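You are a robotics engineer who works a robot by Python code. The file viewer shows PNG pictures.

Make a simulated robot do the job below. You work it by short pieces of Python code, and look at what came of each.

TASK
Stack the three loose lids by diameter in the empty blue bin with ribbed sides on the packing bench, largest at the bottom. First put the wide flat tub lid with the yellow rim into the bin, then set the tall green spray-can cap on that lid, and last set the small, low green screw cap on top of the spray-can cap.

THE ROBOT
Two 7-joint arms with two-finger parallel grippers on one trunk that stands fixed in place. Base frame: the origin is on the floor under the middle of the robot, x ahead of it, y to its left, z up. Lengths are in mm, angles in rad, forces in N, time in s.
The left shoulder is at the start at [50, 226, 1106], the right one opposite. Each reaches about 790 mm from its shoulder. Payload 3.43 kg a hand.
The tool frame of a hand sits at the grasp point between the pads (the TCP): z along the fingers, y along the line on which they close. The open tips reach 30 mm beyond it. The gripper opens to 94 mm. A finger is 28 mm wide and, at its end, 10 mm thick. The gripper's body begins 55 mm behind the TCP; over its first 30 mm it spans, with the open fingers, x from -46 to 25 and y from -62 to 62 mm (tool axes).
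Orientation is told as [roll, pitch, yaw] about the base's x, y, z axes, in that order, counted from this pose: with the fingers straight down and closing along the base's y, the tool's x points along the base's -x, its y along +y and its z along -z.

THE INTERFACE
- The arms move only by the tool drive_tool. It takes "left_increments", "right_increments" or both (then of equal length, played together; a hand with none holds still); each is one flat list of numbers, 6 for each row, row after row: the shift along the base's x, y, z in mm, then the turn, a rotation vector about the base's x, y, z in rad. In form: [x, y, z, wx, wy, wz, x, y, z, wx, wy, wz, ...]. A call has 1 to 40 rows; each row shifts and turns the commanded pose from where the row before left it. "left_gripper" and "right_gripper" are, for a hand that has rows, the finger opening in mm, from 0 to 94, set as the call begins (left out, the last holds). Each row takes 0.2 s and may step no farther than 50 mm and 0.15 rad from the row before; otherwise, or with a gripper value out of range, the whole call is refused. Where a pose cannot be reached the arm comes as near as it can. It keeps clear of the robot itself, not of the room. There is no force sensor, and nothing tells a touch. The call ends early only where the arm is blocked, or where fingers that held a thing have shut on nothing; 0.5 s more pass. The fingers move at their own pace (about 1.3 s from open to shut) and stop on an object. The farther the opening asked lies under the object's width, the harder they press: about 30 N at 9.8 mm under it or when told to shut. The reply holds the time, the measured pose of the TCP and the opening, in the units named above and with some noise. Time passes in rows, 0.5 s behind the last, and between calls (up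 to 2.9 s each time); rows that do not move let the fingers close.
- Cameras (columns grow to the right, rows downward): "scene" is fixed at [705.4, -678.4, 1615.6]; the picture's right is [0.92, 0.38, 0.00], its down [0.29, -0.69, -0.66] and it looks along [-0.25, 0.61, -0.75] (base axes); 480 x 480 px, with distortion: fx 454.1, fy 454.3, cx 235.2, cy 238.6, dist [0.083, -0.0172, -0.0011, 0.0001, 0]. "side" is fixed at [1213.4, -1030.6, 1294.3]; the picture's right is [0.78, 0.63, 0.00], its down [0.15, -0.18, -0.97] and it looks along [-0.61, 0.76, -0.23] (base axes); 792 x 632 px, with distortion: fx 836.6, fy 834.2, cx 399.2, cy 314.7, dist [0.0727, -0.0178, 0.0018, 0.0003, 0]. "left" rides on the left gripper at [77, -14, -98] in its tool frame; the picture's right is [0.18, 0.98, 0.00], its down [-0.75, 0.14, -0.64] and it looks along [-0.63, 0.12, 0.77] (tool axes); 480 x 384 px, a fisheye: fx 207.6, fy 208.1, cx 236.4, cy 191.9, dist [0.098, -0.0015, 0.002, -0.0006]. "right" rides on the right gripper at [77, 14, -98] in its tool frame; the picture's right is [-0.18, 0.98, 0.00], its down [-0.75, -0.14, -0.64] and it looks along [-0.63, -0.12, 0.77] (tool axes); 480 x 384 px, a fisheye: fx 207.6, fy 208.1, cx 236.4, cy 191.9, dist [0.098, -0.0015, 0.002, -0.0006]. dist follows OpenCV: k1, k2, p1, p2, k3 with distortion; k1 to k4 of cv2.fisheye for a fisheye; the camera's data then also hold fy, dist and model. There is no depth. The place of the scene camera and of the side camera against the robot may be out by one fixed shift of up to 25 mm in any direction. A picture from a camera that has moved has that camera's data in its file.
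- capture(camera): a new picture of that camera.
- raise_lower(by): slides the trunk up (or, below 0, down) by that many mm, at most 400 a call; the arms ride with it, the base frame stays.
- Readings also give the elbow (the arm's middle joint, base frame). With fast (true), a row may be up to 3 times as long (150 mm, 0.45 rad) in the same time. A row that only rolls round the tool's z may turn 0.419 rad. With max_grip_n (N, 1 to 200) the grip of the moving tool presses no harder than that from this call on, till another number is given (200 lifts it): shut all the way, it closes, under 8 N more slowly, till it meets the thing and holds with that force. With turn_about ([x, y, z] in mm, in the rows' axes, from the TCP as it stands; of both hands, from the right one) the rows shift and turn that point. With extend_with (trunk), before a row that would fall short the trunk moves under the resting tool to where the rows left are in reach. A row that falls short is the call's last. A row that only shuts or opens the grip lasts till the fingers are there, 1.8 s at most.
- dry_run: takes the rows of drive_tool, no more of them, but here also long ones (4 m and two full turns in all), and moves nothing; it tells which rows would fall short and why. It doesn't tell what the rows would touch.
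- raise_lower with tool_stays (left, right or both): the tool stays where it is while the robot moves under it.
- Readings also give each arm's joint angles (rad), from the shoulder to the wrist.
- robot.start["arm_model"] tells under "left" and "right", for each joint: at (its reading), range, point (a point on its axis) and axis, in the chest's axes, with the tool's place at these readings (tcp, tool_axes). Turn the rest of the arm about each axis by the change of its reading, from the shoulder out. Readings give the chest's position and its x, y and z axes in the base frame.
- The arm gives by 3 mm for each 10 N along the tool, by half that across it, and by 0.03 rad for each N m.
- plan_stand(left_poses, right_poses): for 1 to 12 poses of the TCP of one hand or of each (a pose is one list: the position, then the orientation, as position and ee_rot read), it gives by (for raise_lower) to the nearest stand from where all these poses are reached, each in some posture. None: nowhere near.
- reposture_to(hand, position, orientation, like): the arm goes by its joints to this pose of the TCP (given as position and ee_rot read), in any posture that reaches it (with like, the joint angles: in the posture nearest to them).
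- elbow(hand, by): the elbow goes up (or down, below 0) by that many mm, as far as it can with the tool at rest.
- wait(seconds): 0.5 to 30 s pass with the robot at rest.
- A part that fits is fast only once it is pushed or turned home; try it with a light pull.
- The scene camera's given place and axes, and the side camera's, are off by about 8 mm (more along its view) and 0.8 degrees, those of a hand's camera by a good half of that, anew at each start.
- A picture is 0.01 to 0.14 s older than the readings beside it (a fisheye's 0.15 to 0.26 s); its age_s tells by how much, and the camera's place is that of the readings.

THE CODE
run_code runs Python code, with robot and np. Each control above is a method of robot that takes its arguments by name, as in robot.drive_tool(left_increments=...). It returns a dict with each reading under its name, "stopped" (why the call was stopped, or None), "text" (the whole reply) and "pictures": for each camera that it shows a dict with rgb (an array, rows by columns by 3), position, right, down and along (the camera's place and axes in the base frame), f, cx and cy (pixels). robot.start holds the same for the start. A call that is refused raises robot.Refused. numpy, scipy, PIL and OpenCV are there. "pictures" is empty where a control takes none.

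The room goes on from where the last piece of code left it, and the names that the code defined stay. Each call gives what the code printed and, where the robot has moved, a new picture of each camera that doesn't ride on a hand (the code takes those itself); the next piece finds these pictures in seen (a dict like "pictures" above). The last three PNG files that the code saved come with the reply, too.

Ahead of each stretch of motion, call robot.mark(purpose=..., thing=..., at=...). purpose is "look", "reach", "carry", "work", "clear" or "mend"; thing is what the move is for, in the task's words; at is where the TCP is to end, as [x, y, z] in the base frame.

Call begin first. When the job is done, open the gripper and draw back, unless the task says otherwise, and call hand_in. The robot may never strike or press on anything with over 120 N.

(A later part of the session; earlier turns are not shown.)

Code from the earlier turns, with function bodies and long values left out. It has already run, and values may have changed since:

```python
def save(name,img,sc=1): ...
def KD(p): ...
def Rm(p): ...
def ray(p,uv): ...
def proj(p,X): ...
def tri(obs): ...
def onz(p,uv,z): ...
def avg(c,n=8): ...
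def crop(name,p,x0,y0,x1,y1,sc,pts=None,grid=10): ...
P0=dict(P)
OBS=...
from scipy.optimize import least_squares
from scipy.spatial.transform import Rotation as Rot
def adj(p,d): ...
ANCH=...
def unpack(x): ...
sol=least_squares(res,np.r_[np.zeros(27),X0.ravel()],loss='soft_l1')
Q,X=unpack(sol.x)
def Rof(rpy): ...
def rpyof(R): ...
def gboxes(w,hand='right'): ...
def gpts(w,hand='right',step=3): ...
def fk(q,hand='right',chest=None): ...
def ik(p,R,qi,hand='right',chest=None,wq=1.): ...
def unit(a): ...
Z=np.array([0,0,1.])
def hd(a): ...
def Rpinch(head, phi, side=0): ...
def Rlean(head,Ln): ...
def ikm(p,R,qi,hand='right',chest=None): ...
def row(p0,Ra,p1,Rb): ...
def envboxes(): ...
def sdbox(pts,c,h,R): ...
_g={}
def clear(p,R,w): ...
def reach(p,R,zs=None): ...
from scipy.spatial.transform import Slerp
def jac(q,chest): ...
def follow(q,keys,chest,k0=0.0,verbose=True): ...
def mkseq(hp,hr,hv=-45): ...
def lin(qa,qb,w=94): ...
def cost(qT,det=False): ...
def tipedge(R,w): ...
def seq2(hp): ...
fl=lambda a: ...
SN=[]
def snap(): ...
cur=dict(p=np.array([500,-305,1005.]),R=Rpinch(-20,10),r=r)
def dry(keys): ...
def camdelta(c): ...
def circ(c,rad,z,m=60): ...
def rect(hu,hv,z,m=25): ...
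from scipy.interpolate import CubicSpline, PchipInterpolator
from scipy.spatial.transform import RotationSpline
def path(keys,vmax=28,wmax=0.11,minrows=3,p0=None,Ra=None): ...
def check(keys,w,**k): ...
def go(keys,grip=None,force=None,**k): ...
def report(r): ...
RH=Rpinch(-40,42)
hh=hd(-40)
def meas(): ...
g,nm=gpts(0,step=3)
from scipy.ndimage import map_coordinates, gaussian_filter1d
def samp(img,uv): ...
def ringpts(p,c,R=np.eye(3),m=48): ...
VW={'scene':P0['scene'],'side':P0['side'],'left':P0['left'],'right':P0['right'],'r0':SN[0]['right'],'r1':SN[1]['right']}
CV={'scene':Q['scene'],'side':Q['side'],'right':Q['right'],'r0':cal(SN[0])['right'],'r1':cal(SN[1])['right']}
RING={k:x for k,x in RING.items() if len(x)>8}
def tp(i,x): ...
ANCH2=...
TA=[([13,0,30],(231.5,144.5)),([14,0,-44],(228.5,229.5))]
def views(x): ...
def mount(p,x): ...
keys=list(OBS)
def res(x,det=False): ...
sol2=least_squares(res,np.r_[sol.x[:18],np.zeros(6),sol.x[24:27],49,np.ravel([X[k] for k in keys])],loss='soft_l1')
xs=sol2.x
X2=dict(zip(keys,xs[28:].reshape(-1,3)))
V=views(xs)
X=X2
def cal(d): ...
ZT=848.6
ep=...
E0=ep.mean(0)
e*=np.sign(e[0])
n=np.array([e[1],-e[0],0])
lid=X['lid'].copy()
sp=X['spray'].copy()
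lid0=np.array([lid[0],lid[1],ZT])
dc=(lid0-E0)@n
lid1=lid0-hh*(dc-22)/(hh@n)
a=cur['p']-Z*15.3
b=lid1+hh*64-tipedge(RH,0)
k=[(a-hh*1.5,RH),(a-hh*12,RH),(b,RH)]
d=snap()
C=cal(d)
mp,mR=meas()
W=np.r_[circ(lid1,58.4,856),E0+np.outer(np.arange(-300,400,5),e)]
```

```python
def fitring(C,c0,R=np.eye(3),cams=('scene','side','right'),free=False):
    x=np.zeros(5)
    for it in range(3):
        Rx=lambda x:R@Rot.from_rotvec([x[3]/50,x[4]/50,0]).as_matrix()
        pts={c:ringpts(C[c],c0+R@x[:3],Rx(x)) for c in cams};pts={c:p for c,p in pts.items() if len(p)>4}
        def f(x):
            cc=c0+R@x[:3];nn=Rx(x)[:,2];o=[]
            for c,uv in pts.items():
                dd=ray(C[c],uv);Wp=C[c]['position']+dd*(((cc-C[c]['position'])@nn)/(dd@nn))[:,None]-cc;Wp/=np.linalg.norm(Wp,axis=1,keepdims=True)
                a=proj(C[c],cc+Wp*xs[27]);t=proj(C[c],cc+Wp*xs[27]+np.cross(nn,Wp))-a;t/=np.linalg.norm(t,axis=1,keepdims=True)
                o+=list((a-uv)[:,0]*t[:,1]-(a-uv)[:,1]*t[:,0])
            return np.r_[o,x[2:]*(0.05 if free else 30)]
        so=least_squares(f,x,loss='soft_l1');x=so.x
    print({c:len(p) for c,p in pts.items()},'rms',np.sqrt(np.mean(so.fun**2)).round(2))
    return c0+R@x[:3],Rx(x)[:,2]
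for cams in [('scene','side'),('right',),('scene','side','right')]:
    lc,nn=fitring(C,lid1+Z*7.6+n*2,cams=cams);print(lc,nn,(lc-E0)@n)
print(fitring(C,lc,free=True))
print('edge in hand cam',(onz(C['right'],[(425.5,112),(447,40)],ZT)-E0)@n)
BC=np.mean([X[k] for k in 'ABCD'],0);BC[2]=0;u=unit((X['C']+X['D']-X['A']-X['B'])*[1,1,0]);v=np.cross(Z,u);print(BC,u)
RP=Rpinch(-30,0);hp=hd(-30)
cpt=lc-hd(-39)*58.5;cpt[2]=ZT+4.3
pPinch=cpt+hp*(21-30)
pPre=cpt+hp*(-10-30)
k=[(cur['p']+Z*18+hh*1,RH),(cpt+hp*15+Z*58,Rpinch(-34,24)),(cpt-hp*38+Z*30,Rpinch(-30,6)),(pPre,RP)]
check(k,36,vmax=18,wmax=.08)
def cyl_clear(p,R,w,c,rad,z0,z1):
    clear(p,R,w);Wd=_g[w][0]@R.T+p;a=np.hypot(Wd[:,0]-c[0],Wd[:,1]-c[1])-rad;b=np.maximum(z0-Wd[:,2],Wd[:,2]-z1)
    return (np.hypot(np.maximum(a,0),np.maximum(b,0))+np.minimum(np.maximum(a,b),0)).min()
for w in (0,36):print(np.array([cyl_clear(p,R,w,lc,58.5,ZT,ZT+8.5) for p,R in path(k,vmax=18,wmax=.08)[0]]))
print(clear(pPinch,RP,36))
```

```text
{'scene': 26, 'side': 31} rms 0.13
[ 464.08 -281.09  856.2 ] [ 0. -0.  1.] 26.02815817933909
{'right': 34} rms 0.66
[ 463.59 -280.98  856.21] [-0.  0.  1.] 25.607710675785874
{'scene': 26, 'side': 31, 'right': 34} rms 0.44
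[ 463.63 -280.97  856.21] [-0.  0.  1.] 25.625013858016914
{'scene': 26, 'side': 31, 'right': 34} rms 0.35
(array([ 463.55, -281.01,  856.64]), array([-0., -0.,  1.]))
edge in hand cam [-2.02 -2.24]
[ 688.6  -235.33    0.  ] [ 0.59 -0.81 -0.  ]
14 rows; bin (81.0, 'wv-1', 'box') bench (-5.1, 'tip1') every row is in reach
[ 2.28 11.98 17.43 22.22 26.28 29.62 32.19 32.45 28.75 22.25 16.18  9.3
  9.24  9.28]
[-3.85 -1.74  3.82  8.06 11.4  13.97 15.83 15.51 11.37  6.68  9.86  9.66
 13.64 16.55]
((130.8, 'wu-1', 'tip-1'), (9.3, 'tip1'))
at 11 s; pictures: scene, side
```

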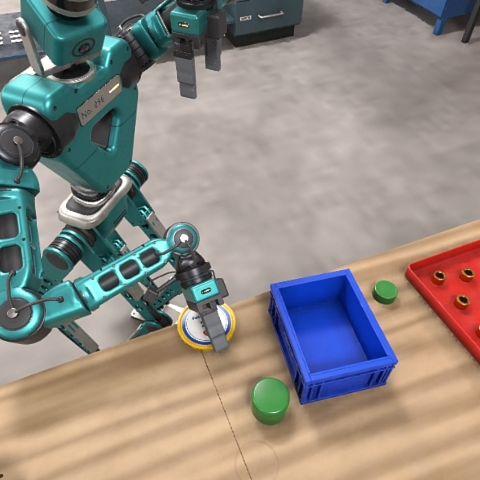

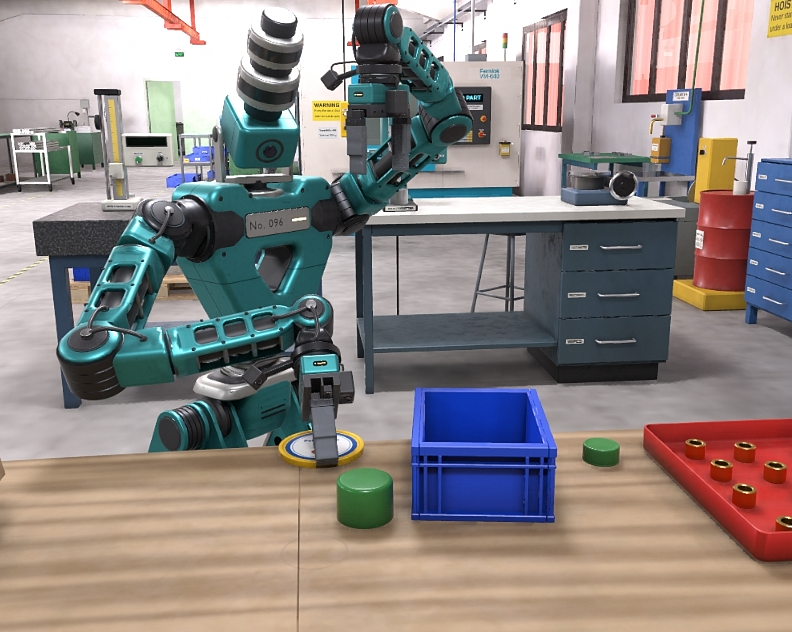

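```python
robot.mark(purpose='reach',thing='wide flat tub lid with the yellow rim',at=fl(pPinch))
r=go([(cur['p']+Z*18+hh*1,RH),(cpt+hp*15+Z*60,Rpinch(-34,24))],vmax=18,wmax=.08)
k=[(cpt-hp*40+Z*32,Rpinch(-30,6)),(pPre,RP)]
r=go(k,grip=32,vmax=16,wmax=.08)
d=snap();C=cal(d);mp,mR=meas()
lc2,nn=fitring(C,lc,cams=('scene','side'));print(lc2)
W=np.r_[circ(lc2,58.4,ZT),circ(lc2,58.4,ZT+8.5),E0+np.outer(np.arange(-300,400,5),e)]
crop('a.png',C['right'],130,0,360,260,4,proj(C['right'],W))
```

```text
stopped None pos [431.4, -251.5, 912.9] err [0.24 0.15 0.  ] rot err mrad [-1.43 -0.34 -1.38] open 0.2 q [0.777, 0.822, -1.204, 2.325, -0.162, -1.984, 0.003] elbow [208.7, -434.2, 953.3] chest [-1.1, -2.3, 1105.5]
stopped None pos [385.3, -223.7, 853.1] err [1.77 0.45 0.2 ] rot err mrad [-0.83  2.56 -1.2 ] open 32.0 q [0.304, 0.705, -1.255, 2.149, -1.07, -1.812, 0.017] elbow [128.0, -407.0, 878.7] chest [-1.1, -2.4, 1105.8]
{'scene': 19, 'side': 45} rms 0.13
[ 463.41 -280.04  856.21]
at 15 s; pictures: scene, side, a.png
```

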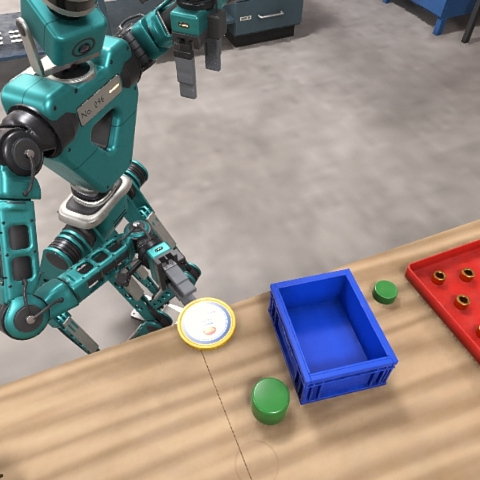

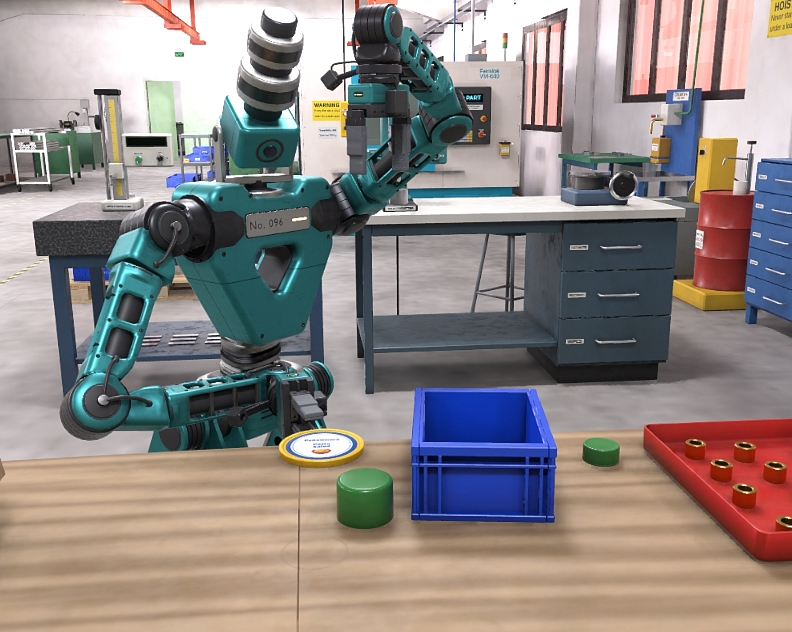

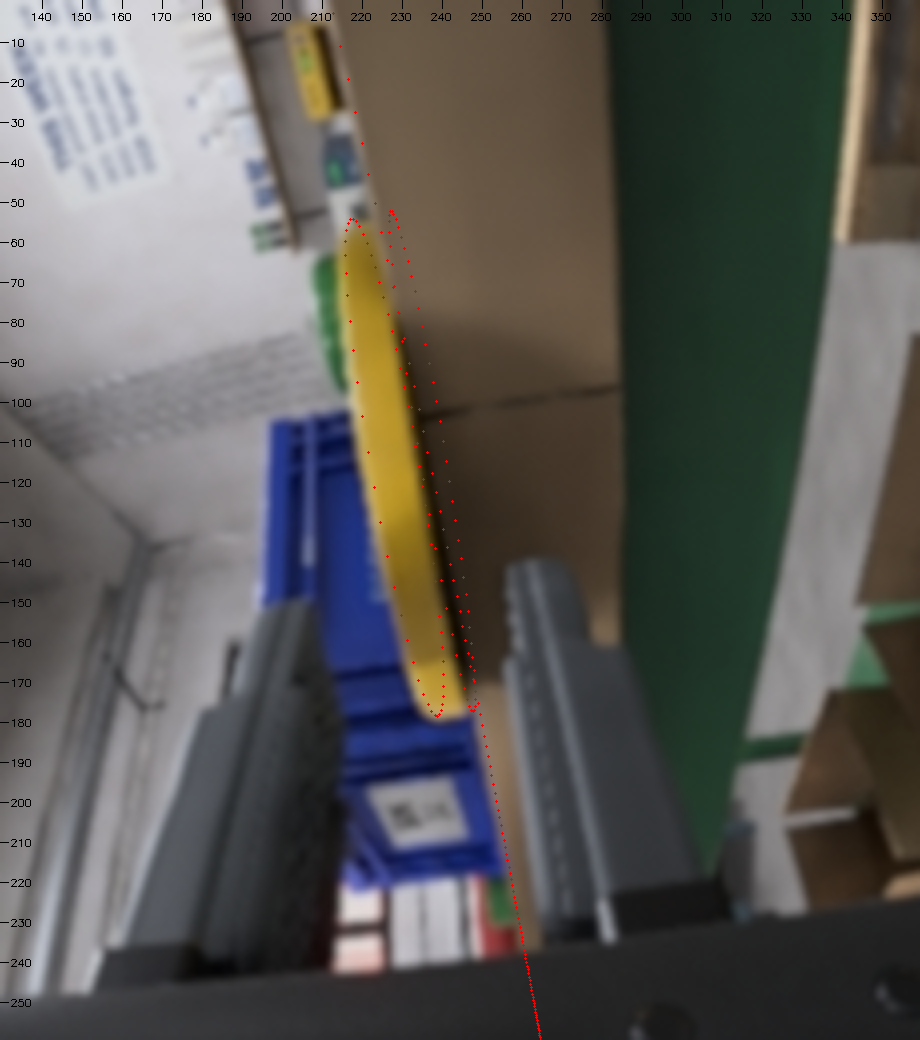

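```python
ZT=850.;ZR=939.
lc=lc2.copy();cpt=lc-hd(-39)*58.5;cpt[2]=854.4
pPinch=cpt+hp*(21-30)
r=go([(pPinch,RP)],vmax=12)
def grip(w,force=None,rows=1):
    kw={} if force is None else dict(max_grip_n=force)
    r=robot.drive_tool(right_increments=[0.]*6*rows,right_gripper=w,**kw);cur['r']=r;report(r);return r
r=grip(0,18)
d=snap();C=cal(d);mp,mR=meas()
lc3,nn=fitring(C,lc,cams=('scene','side'),free=True);print(lc3,nn,mR.T@(lc3-mp))
crop('a.png',C['right'],130,0,360,260,4)
```

```text
stopped None pos [412.2, -237.1, 855.8] err [2.05 1.62 1.4 ] rot err mrad [-0.83  2.56 -1.2 ] open 32.0 q [0.293, 0.721, -1.147, 2.117, -1.018, -1.712, 0.016] elbow [129.0, -411.8, 878.3] chest [-1.1, -2.4, 1105.0]
stopped None pos [412.2, -237.1, 856.0] err [2.05 1.62 1.6 ] rot err mrad [-0.83  2.56 -1.2 ] open 8.8 q [0.293, 0.721, -1.147, 2.117, -1.018, -1.712, 0.016] elbow [129.0, -411.8, 878.3] chest [-1.1, -2.4, 1105.0]
{'scene': 26, 'side': 41} rms 0.12
[ 463.47 -280.06  856.78] [ 0.01 -0.01  1.  ] [11.5  -0.87 65.89]
at 18 s; pictures: scene, side, a.png
```

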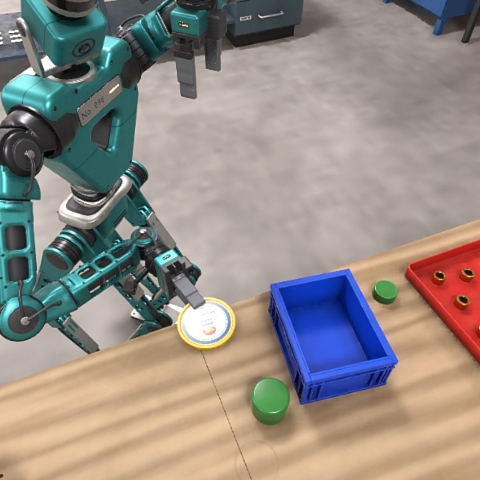

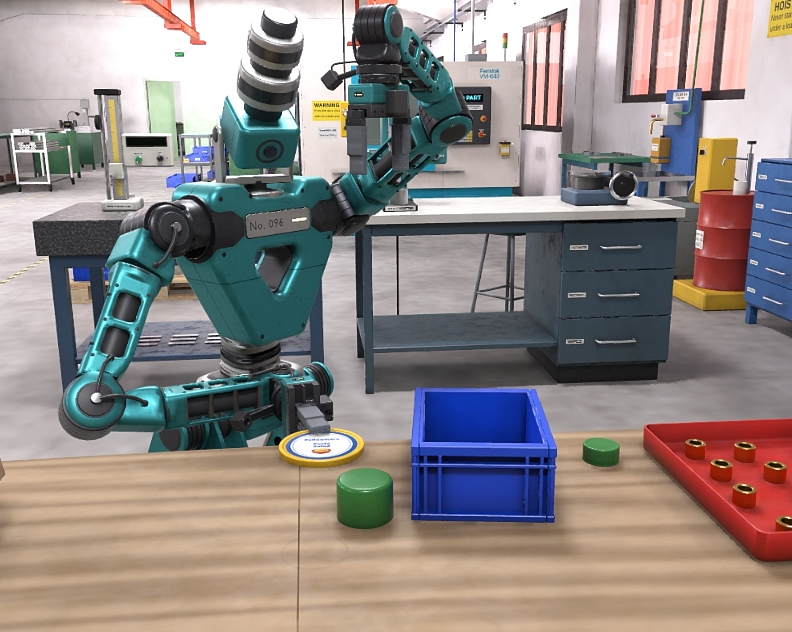

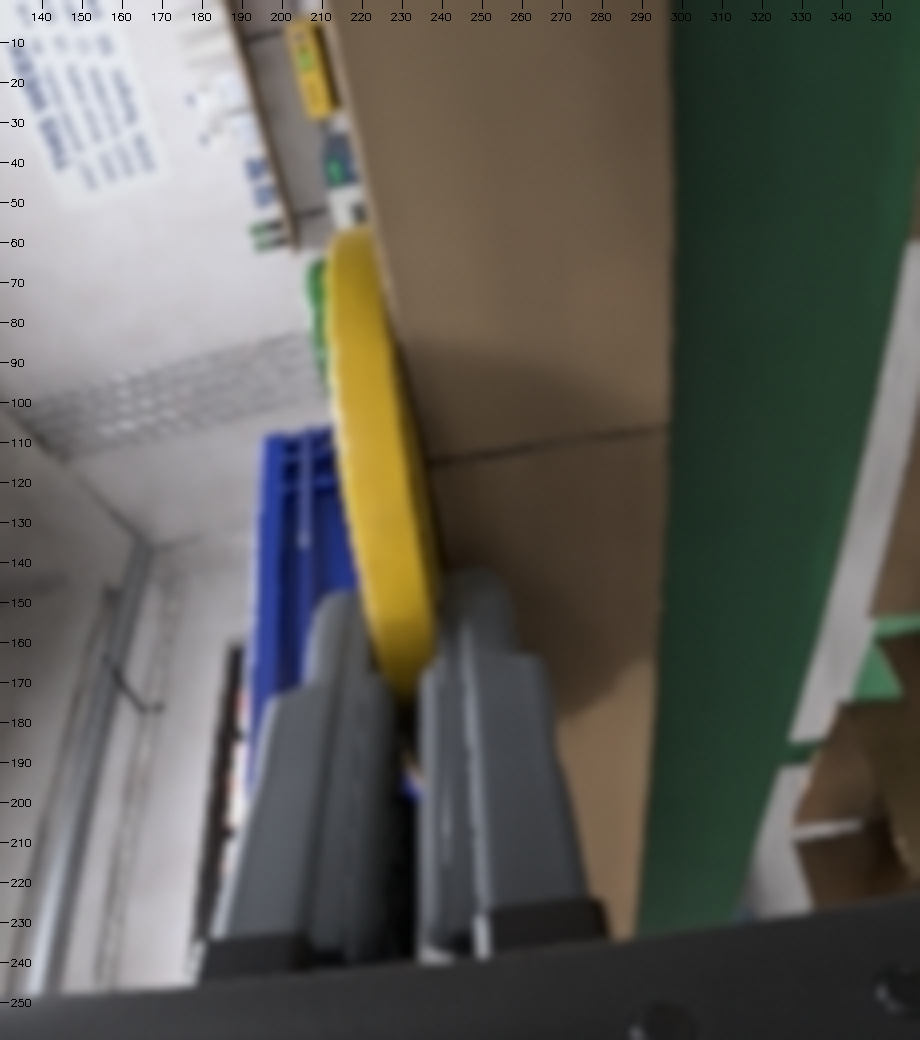

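```python
LT=np.array([11.5,0,65.9]);hu=np.degrees(np.arctan2(u[1],u[0]));ZF=ZT+4
HU,HV=86.5,67.5;OU,OV=99.3,80.1
def lidpts(p,R):
    a=np.linspace(0,2*np.pi,120);o=[np.c_[58.5*np.cos(a),np.full(120,y),58.5*np.sin(a)]+LT for y in(-4.5,4.5)]
    return np.concatenate(o)@R.T+p
def lidclear(p,R):
    Wd=lidpts(p,R);return round(float(min(sdbox(Wd,c,h,Rb).min() for _,c,h,Rb in envboxes())),1),round(float(Wd[:,2].min()),1)
def lidpose(sf,zf,th,sv=0):
    R=Rpinch(hu,th,10);c=BC+u*sf+v*sv+Z*zf-Rpinch(hu,th)@[0,4.4,58.5];return c-R@LT,R
pPlace=lidpose(75,ZF+1,48)
k=[(cur['p']+Z*35+hp*4,RP),(np.array([500,-232,985.]),Rpinch(-35,12,3)),(np.array([600,-220,1045.]),Rpinch(-46,32,7)),lidpose(66,ZR+12,48)]
check(k,9,vmax=26,wmax=.08)
print([lidclear(*x) for x in path(k,vmax=26,wmax=.08)[0]],lidclear(*pPlace),clear(*pPlace,9),reach(*pPlace,1105),reach(*k[-1],1105))
assert min(lidclear(*x)[0] for x in path(k)[0])>15
robot.mark(purpose='carry',thing='wide flat tub lid with the yellow rim',at=fl(pPlace[0]))
r=go(k,vmax=26,wmax=.08)
d=snap();C=cal(d);mp,mR=meas();d['pose']=meas()
Rlid=np.stack([mR[:,0],mR[:,2],-mR[:,1]],1)
lc3,nn=fitring(C,mp+mR@(LT+[0,-2,0]),Rlid,cams=('scene','side'),free=True);print(mR.T@(lc3-mp),mR.T@nn)
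W=np.r_[rect(OU,OV,ZR),rect(HU,HV,ZR),rect(HU,HV,ZF),lidpts(mp,mR)[::4]]
crop('a.png',C['right'],100,0,480,300,3,proj(C['right'],W))
```

```text
17 rows; bin (52.4, 'wu-1', 'tip1') bench (9.6, 'tip1') every row is in reach
[(72.1, 856.4), (71.5, 873.4), (67.5, 895.9), (56.7, 914.3), (41.1, 929.5), (24.4, 941.7), (18.5, 951.2), (22.5, 958.9), (29.0, 967.2), (35.3, 974.3), (38.8, 977.8), (37.1, 975.4), (32.7, 968.6), (30.9, 962.1), (30.8, 955.9), (24.7, 952.2), (22.7, 950.9)] (4.9, 854.9) ((18.1, 'wu-1', 'rail'), (69.4, 'tip1')) (541.6, 1090) (543.3, 1186)
stopped None pos [681.0, -223.1, 1045.8] err [ 1.15  0.5  -1.33] rot err mrad [-0.53  0.07 -4.36] open 8.7 q [1.276, 0.072, -0.475, 1.011, -0.089, -1.733, -0.525] elbow [346.1, -241.1, 1035.3] chest [-1.1, -2.3, 1105.6]
{'scene': 43, 'side': 19} rms 0.21
[ 9.85 -2.11 66.52] [-0.01 -1.    0.03]
at 22 s; pictures: scene, side, a.png
```

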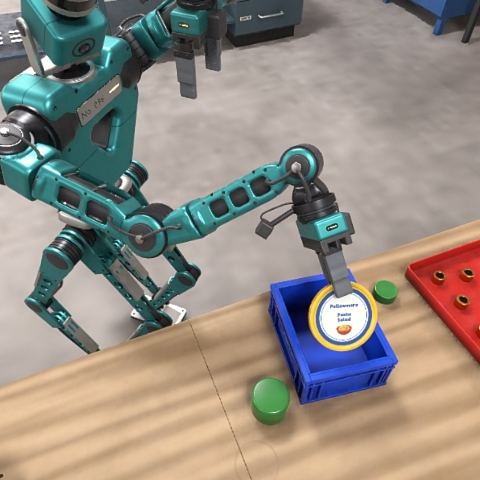

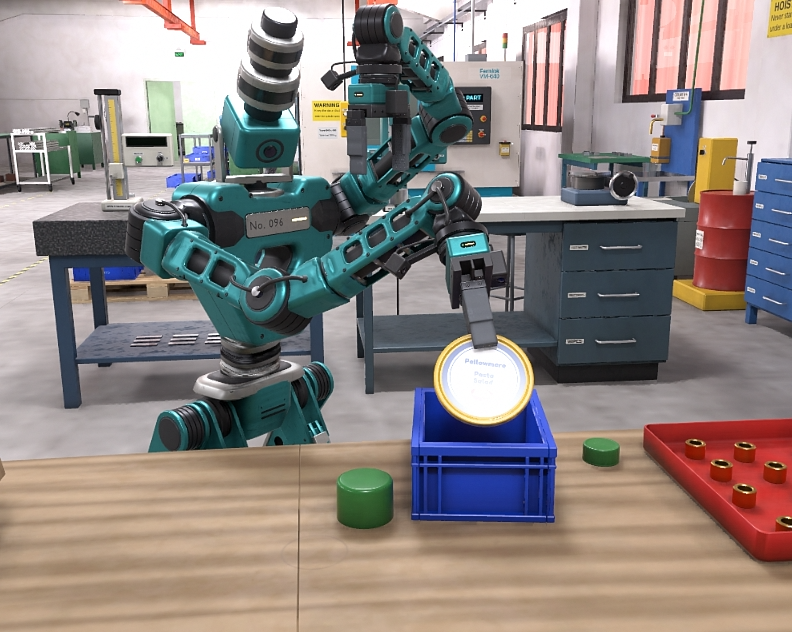

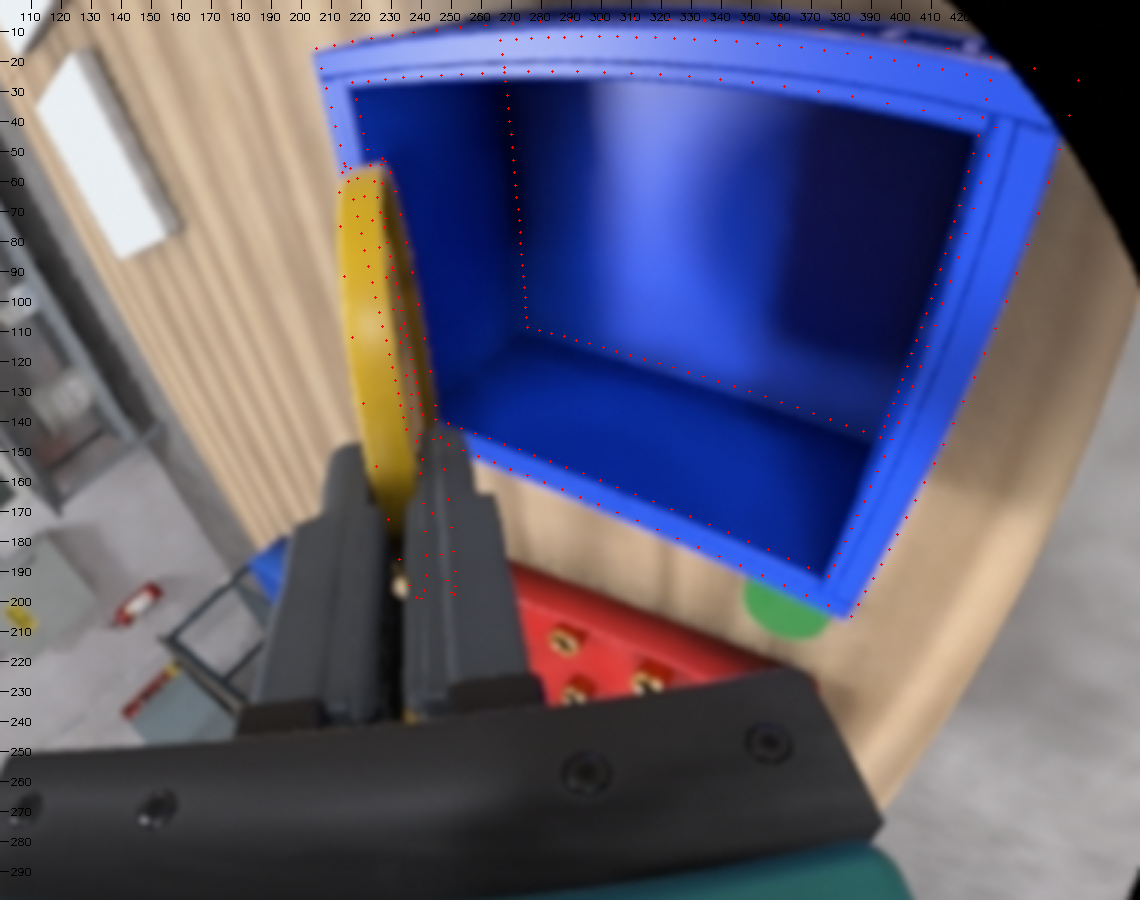

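```python
print(len(SN))
VW['r2']=SN[-1]['right'];VW['r3']=SN[3]['right']
OBS['D']['r2']=(204.5,17.3);OBS['B']['r2']=(382,205.3)
OBS['Ai']=dict(scene=(278.5,288),side=(424.5,391.3),r2=(426.5,43.3))
OBS['Bi']=dict(scene=(345.5,274.7),side=(527,392),r2=(373.8,192))
OBS['Ci']=dict(scene=(387.5,355.3),side=(543.5,442.5))
OBS['Di']=dict(scene=(310,372.7),side=(423.5,441.3),r2=(216,29))
OBS['seam'].pop('left',None);OBS['D0'].pop('r0',None)
ANCH2[-1]=(tp(1,[0,-9.5,30]),dict(scene=(241.5,378.6)))
for k_ in ['Ai','Bi','Ci','Di']:X[k_]=tri([(V[c],OBS[k_][c]) for c in ('scene','side')])[0]
keys=list(OBS)
def res3(x):
    Vv=views(x);Xx=dict(zip(keys,x[28:].reshape(-1,3)));p=Vv['r3'];o=[]
    for uv in [(213.3,2),(221.5,47)]:
        dd=ray(p,uv)[0];t=((Xx['seam']-p['position'])@n)/(dd@n);o.append(((p['position']+dd*t)[2]-Xx['seam'][2])/.6)
    return np.r_[res(x),o,[(Xx[a][2]-Xx['A'][2]+.5)/.7 for a in['Ai','Bi','Ci','Di']]]
sol3=least_squares(res3,np.r_[xs[:28],np.ravel([X[k] for k in keys])],loss='soft_l1')
xs=sol3.x;print(sol3.cost,xs[:27].reshape(-1,3),xs[27]);X2=dict(zip(keys,xs[28:].reshape(-1,3)))
for k_ in X2:print(k_,X2[k_],X2[k_]-X[k_])
for k_,x in res(xs,True).items():
    if np.abs(x).max()>1.5:print(k_,x)
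X=X2;V=views(xs)
BC=np.mean([X[k] for k in ['A','B','C','D','Ai','Bi','Ci','Di']],0);BC[2]=0;u=unit((X['C']+X['D']-X['A']-X['B']+X['Ci']+X['Di']-X['Ai']-X['Bi'])*[1,1,0]);v=np.cross(Z,u);print(BC,u)
for k_ in ['A','B','C','D','Ai','Bi','Ci','Di']:print(k_,round((X[k_]-BC)@u,1),round((X[k_]-BC)@v,1))
for p,uvs in [(V['r2'],[(274,111),(350,134.5),(390,147)]),(V['scene'],[(367.3,359.3),(352,325.5)])]:
    dd=ray(p,uvs);t=((BC+v*67.3-p['position'])@v)/(dd@v);print((p['position']+dd*t[:,None])[:,2])
C=cal(d)
lc3,nn=fitring(C,mp+mR@(LT+[0,-2,0]),Rlid,cams=('scene','side'),free=True);print(mR.T@(lc3-mp),mR.T@nn,(lc3-BC)@v)
```

```text
6
26.151322535809534 [[ -3.16  -2.98  12.94]
 [  5.63   3.9    2.31]
 [  3.37   0.37  -4.47]
 [ -5.95   0.23  -5.95]
 [ -1.02  -2.04   1.04]
 [ -3.08   1.15  -2.76]
 [ -0.72  -2.71   2.21]
 [ -3.46   4.34  -5.54]
 [  0.66 -19.43  11.8 ]] 49.04571283546938
lid [ 513.31 -322.02  855.8 ] [ 0.09  0.   -0.36]
spray [ 634.18 -385.97  892.29] [ 0.25 -0.2  -0.21]
small [776.35 -74.94 870.58] [ 1.1  -0.05  0.19]
A [ 566.27 -203.33  938.91] [ 0.79 -0.66  0.91]
B [ 695.36 -108.19  938.98] [ 1.27 -0.58  0.88]
C [ 812.35 -268.11  938.79] [ 0.97 -0.75  0.85]
D [ 684.21 -363.85  938.25] [ 0.73 -0.17  0.46]
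A0 [ 566.22 -203.38  849.31] [ 0.71 -0.47  0.6 ]
D0 [ 684.5  -363.26  849.34] [ 1.19 -1.52  0.65]
C0 [ 813.12 -267.85  849.34] [ 1.14 -0.75  0.59]
seam [ 426.71 -285.02  849.04] [ 1.34 -1.29  0.44]
logo [ 528.28 -338.    855.81] [ 0.18 -0.05 -0.36]
Ai [ 585.25 -206.65  938.55] [ 1.65 -1.2   0.62]
Bi [ 693.29 -126.28  938.69] [1.14 0.02 0.24]
Ci [ 795.17 -265.58  938.7 ] [ 0.61  0.13 -0.24]
Di [ 687.23 -345.29  938.59] [ 1.36 -0.95  0.92]
Dr1 [-0.41  2.74]
seamright [1.52 0.16]
an4side [-0.42 -1.59]
pr0 [-0.53 -0.5   2.16  0.56  0.39  0.23]
[ 689.89 -235.91    0.  ] [ 0.59 -0.81 -0.  ]
A -99.4 -80.4
B -99.8 79.9
C 98.4 79.7
D 99.8 -80.2
Ai -85.5 -67.1
Bi -86.4 67.6
Ci 86.2 67.4
Di 86.6 -66.8
[859.91 862.5  858.73]
[855.41 859.7 ]
{'scene': 43, 'side': 19} rms 0.21
[ 9.54 -2.65 66.7 ] [-0.01 -1.    0.03] 2.3739567233213292
at 22 s; pictures: none, as the robot has not moved
```

```python
ZT=849.4;ZR=938.8;HU,HV=86.2,67.3;OU,OV=99.4,80.1;hu=np.degrees(np.arctan2(u[1],u[0]))
zs=np.arange(846,872,1.)
for nm_,p,rng_,wall in [('r2',V['r2'],(-60,-20),'v'),('r2',V['r2'],(-20,40),'v'),('scene',V['scene'],(-10,45),'v'),('scene',V['scene'],(-40,20),'u')]:
    prof=[]
    for z in zs:
        t=np.linspace(*rng_,30)
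        Wd=BC+Z*z+(v*HV+np.outer(t,u) if wall=='v' else -u*HU+np.outer(t,v))
        prof.append(samp(p['rgb'],proj(p,Wd)).mean(0))
    prof=np.array(prof);print(nm_,wall);print(zs.astype(int));print(prof[:,0].astype(int));print(prof[:,2].astype(int))
p=dict(V['r2']);p['rgb']=np.clip(p['rgb']*np.array([5,2.5,1.]),0,255).astype(np.uint8)
crop('a.png',p,250,70,410,170,7,proj(p,np.r_[rect(HU,HV,854)]))
p=dict(V['scene']);p['rgb']=np.clip(p['rgb']*np.array([5,2.5,1.]),0,255).astype(np.uint8)
crop('b.png',p,270,270,400,380,8,proj(p,np.r_[rect(HU,HV,854)]))
```

```text
r2 v
[846 847 848 849 850 851 852 853 854 855 856 857 858 859 860 861 862 863
 864 865 866 867 868 869 870 871]
[26 25 25 24 24 23 23 22 22 21 21 19 17 14 11  7  4  2  2  1  1  2  2  2
  2  3]
[136 135 133 131 130 128 127 125 124 122 119 116 112 106 101  96  91  89
  87  87  88  90  92  94  97 100]
r2 v
[846 847 848 849 850 851 852 853 854 855 856 857 858 859 860 861 862 863
 864 865 866 867 868 869 870 871]
[39 38 37 36 35 34 34 33 32 31 29 27 23 19 15 11  7  4  3  3  3  3  3  3
  4  4]
[187 184 181 178 175 172 170 167 164 160 156 150 144 136 129 122 116 111
 109 108 108 109 110 112 114 116]
scene v
[846 847 848 849 850 851 852 853 854 855 856 857 858 859 860 861 862 863
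 864 865 866 867 868 869 870 871]
[47 47 47 47 47 45 43 39 35 29 23 17 12  9  6  5  4  4  4  5  5  5  5  5
  5  6]
[160 159 159 158 157 155 153 149 145 139 134 128 124 121 120 119 120 121
 122 124 125 127 129 130 132 134]
scene u
[846 847 848 849 850 851 852 853 854 855 856 857 858 859 860 861 862 863
 864 865 866 867 868 869 870 871]
[13 13 13 13 13 13 13 13 13 12 12 11 10  9  9  8  8  8  8  8  8  8  9  9
  9  9]
[146 145 144 143 143 142 141 141 140 140 139 139 138 137 137 137 138 138
 139 140 141 142 143 144 146 147]
at 22 s; pictures: a.png, b.png
```

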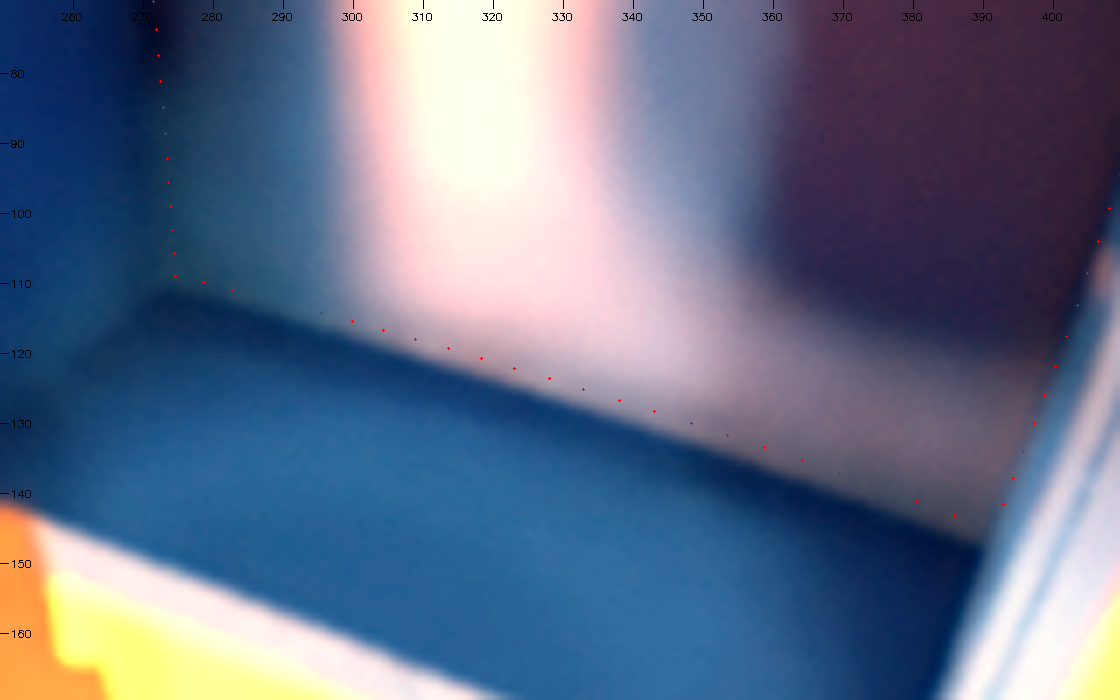

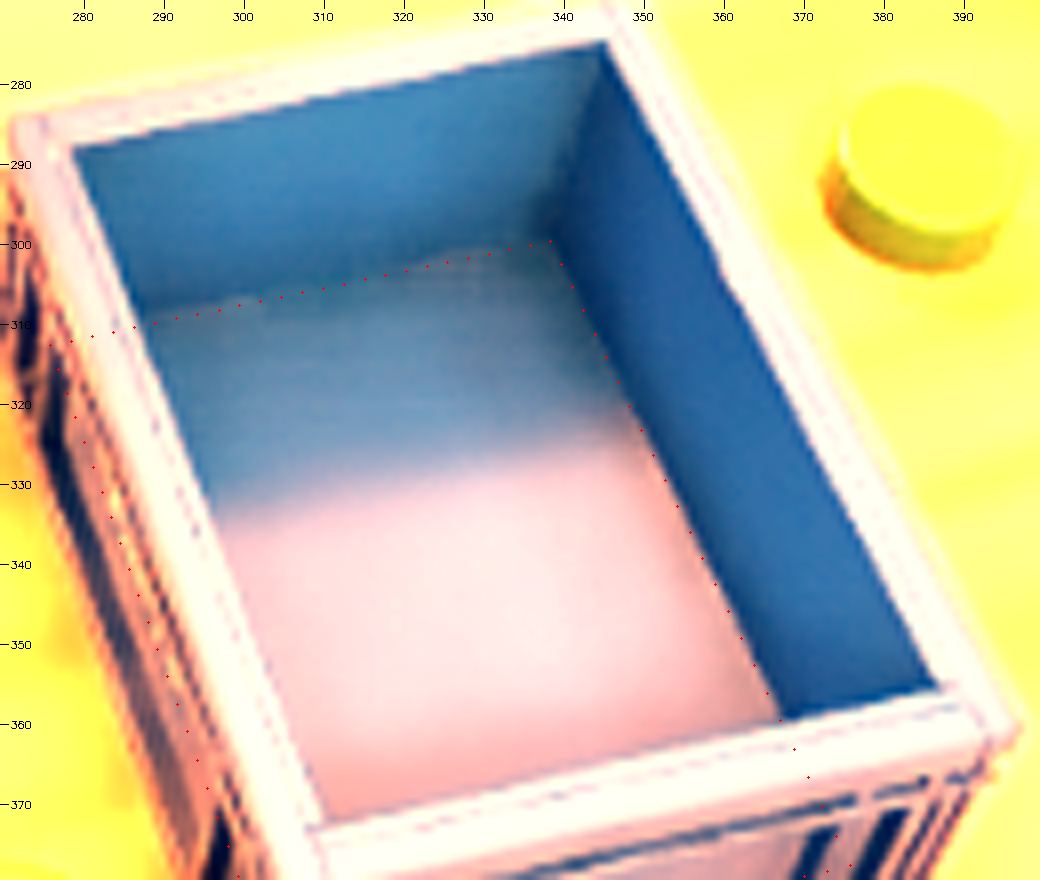

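```python
ZF=856.;LT=np.array([10.2,0.5,66.4])
pPlace=lidpose(75,ZF+2,47,sv=-1)
k=[(lidpose(71,ZF+40,47.5,sv=-1)),pPlace]
check(k,9,vmax=16);print([lidclear(*x) for x in path(k,vmax=16)[0]])
robot.mark(purpose='carry',thing='wide flat tub lid with the yellow rim',at=fl(pPlace[0]))
r=go(k,vmax=16)
d=snap();C=cal(d);mp,mR=meas();d['pose']=meas()
W=np.r_[rect(OU,OV,ZR),rect(HU,HV,ZR),rect(HU,HV,ZF),lidpts(mp,mR)[::4]]
crop('a.png',C['right'],100,0,480,300,3,proj(C['right'],W))
crop('b.png',C['scene'],260,260,410,410,6,proj(C['scene'],W))
```

```text
8 rows; bin (18.2, 'wu-1', 'rail') bench (71.7, 'tip1') every row is in reach
[(20.0, 946.5), (13.6, 936.1), (11.3, 919.8), (8.7, 903.4), (7.7, 887.2), (6.0, 870.9), (5.0, 861.2), (4.7, 857.9)]
stopped None pos [685.3, -231.9, 953.3] err [ 1.62 -0.26  0.05] rot err mrad [ 4.94  5.08 -1.49] open 8.7 q [1.094, 0.101, -0.499, 1.037, -0.12, -1.587, -0.45] elbow [325.2, -246.6, 982.6] chest [-1.1, -2.4, 1105.6]
at 24 s; pictures: scene, side, a.png, b.png
```

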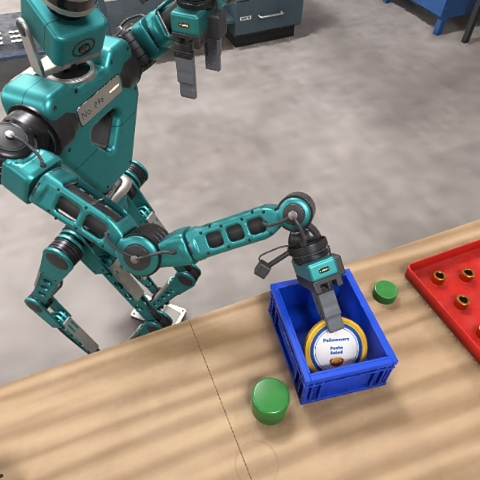

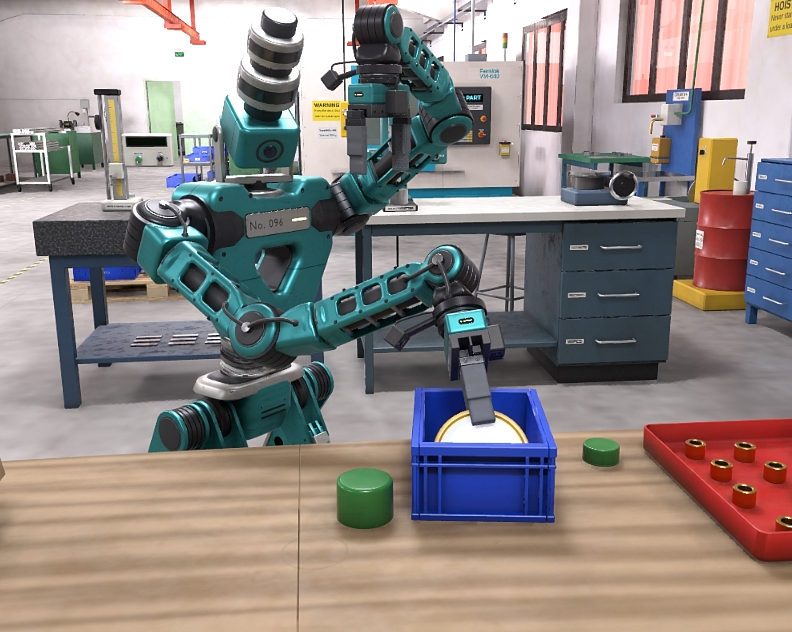

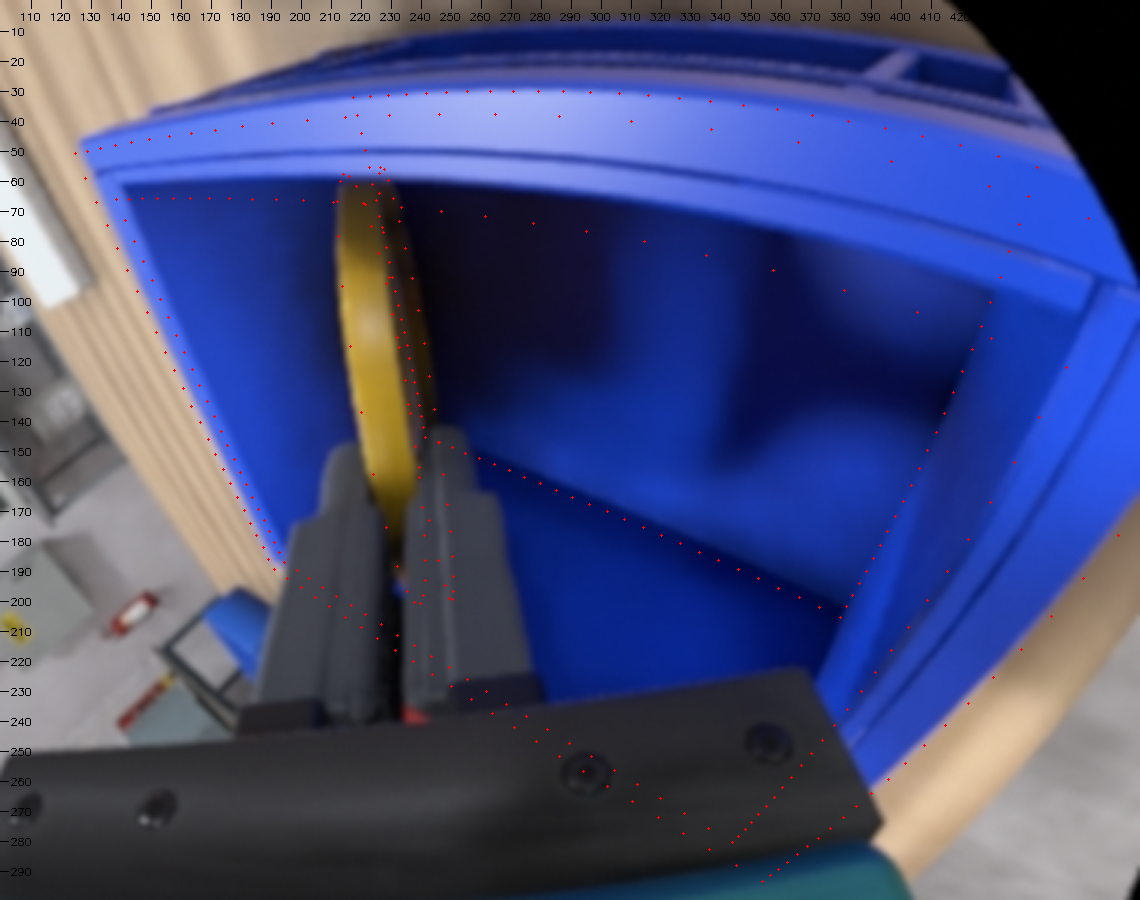

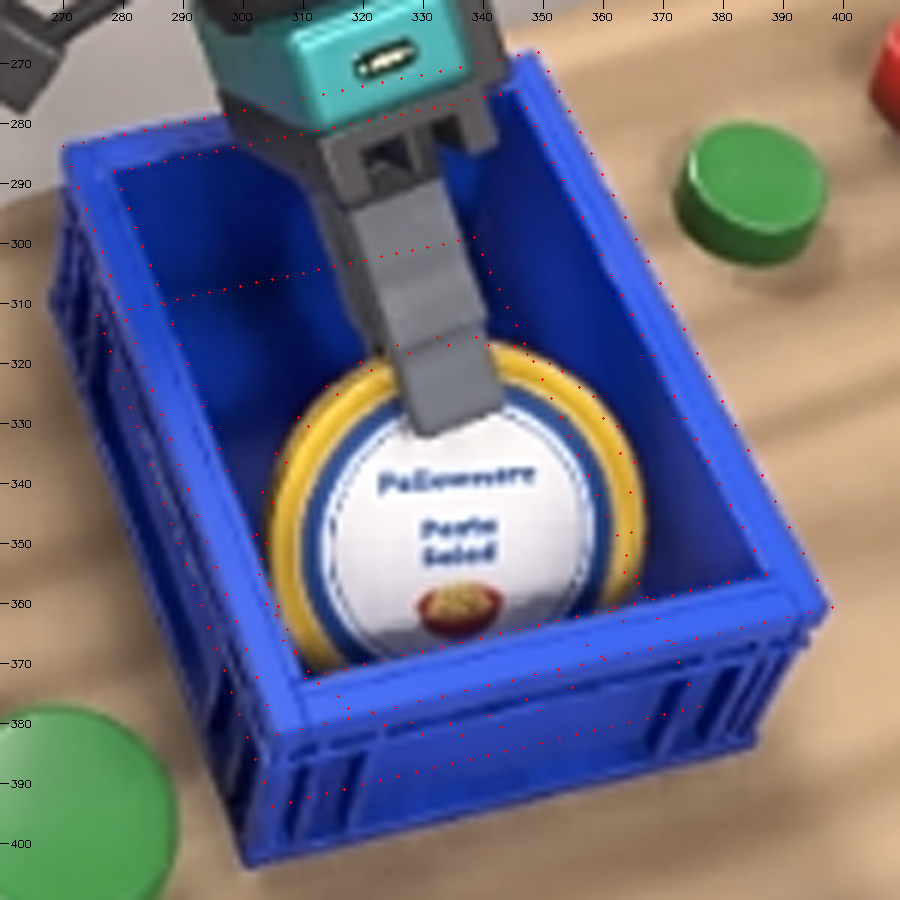

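```python
zt_=cur['R'][:,2];rows=[[0]*6]*2+[list(zt_*1.0)+[0,0,0]]*3
print(clear(cur['p']+zt_*3,cur['R'],70))
robot.mark(purpose='carry',thing='wide flat tub lid with the yellow rim',at=fl(cur['p']+zt_*3))
r=robot.drive_tool(right_increments=fl(rows),right_gripper=70);cur['p']=cur['p']+zt_*3;cur['r']=r;report(r)
d=snap();C=cal(d);mp,mR=meas();d['pose']=meas()
th=32;Rl=Rpinch(hu,th);c0=BC+u*78+Z*ZF-Rl@[0,7,58.5]
lc3,nn=fitring(C,c0,np.stack([Rl[:,0],Rl[:,2],-Rl[:,1]],1),cams=('scene','right'),free=True)
th=np.degrees(np.arctan2(nn@u,nn[2]));Rl=Rpinch(hu,th);foot=lc3+Rl@[0,7,58.5];near=lc3+Rl@[0,7,-58.5]
print(th,nn@v,(foot-BC)@u,(foot-BC)@v,foot[2],mR.T@(near-mp))
crop('a.png',C['right'],100,0,480,300,3)
crop('b.png',C['scene'],260,260,410,410,6)
```

```text
((17.3, 'wu-1', 'rail'), (48.7, 'tip1'))
stopped None pos [685.2, -232.8, 951.0] err [-0.09  0.16 -0.08] rot err mrad [-4.36  0.5  -1.75] open 70.0 q [1.089, 0.103, -0.503, 1.037, -0.126, -1.583, -0.447] elbow [327.7, -247.7, 979.3] chest [-1.1, -2.4, 1105.6]
{'scene': 21, 'right': 26} rms 0.35
32.4963623075024 0.037028497832785195 76.7907286190692 0.7490614781308228 855.4279697626303 [-0.55 34.5  12.77]
at 26 s; pictures: scene, side, a.png, b.png
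```

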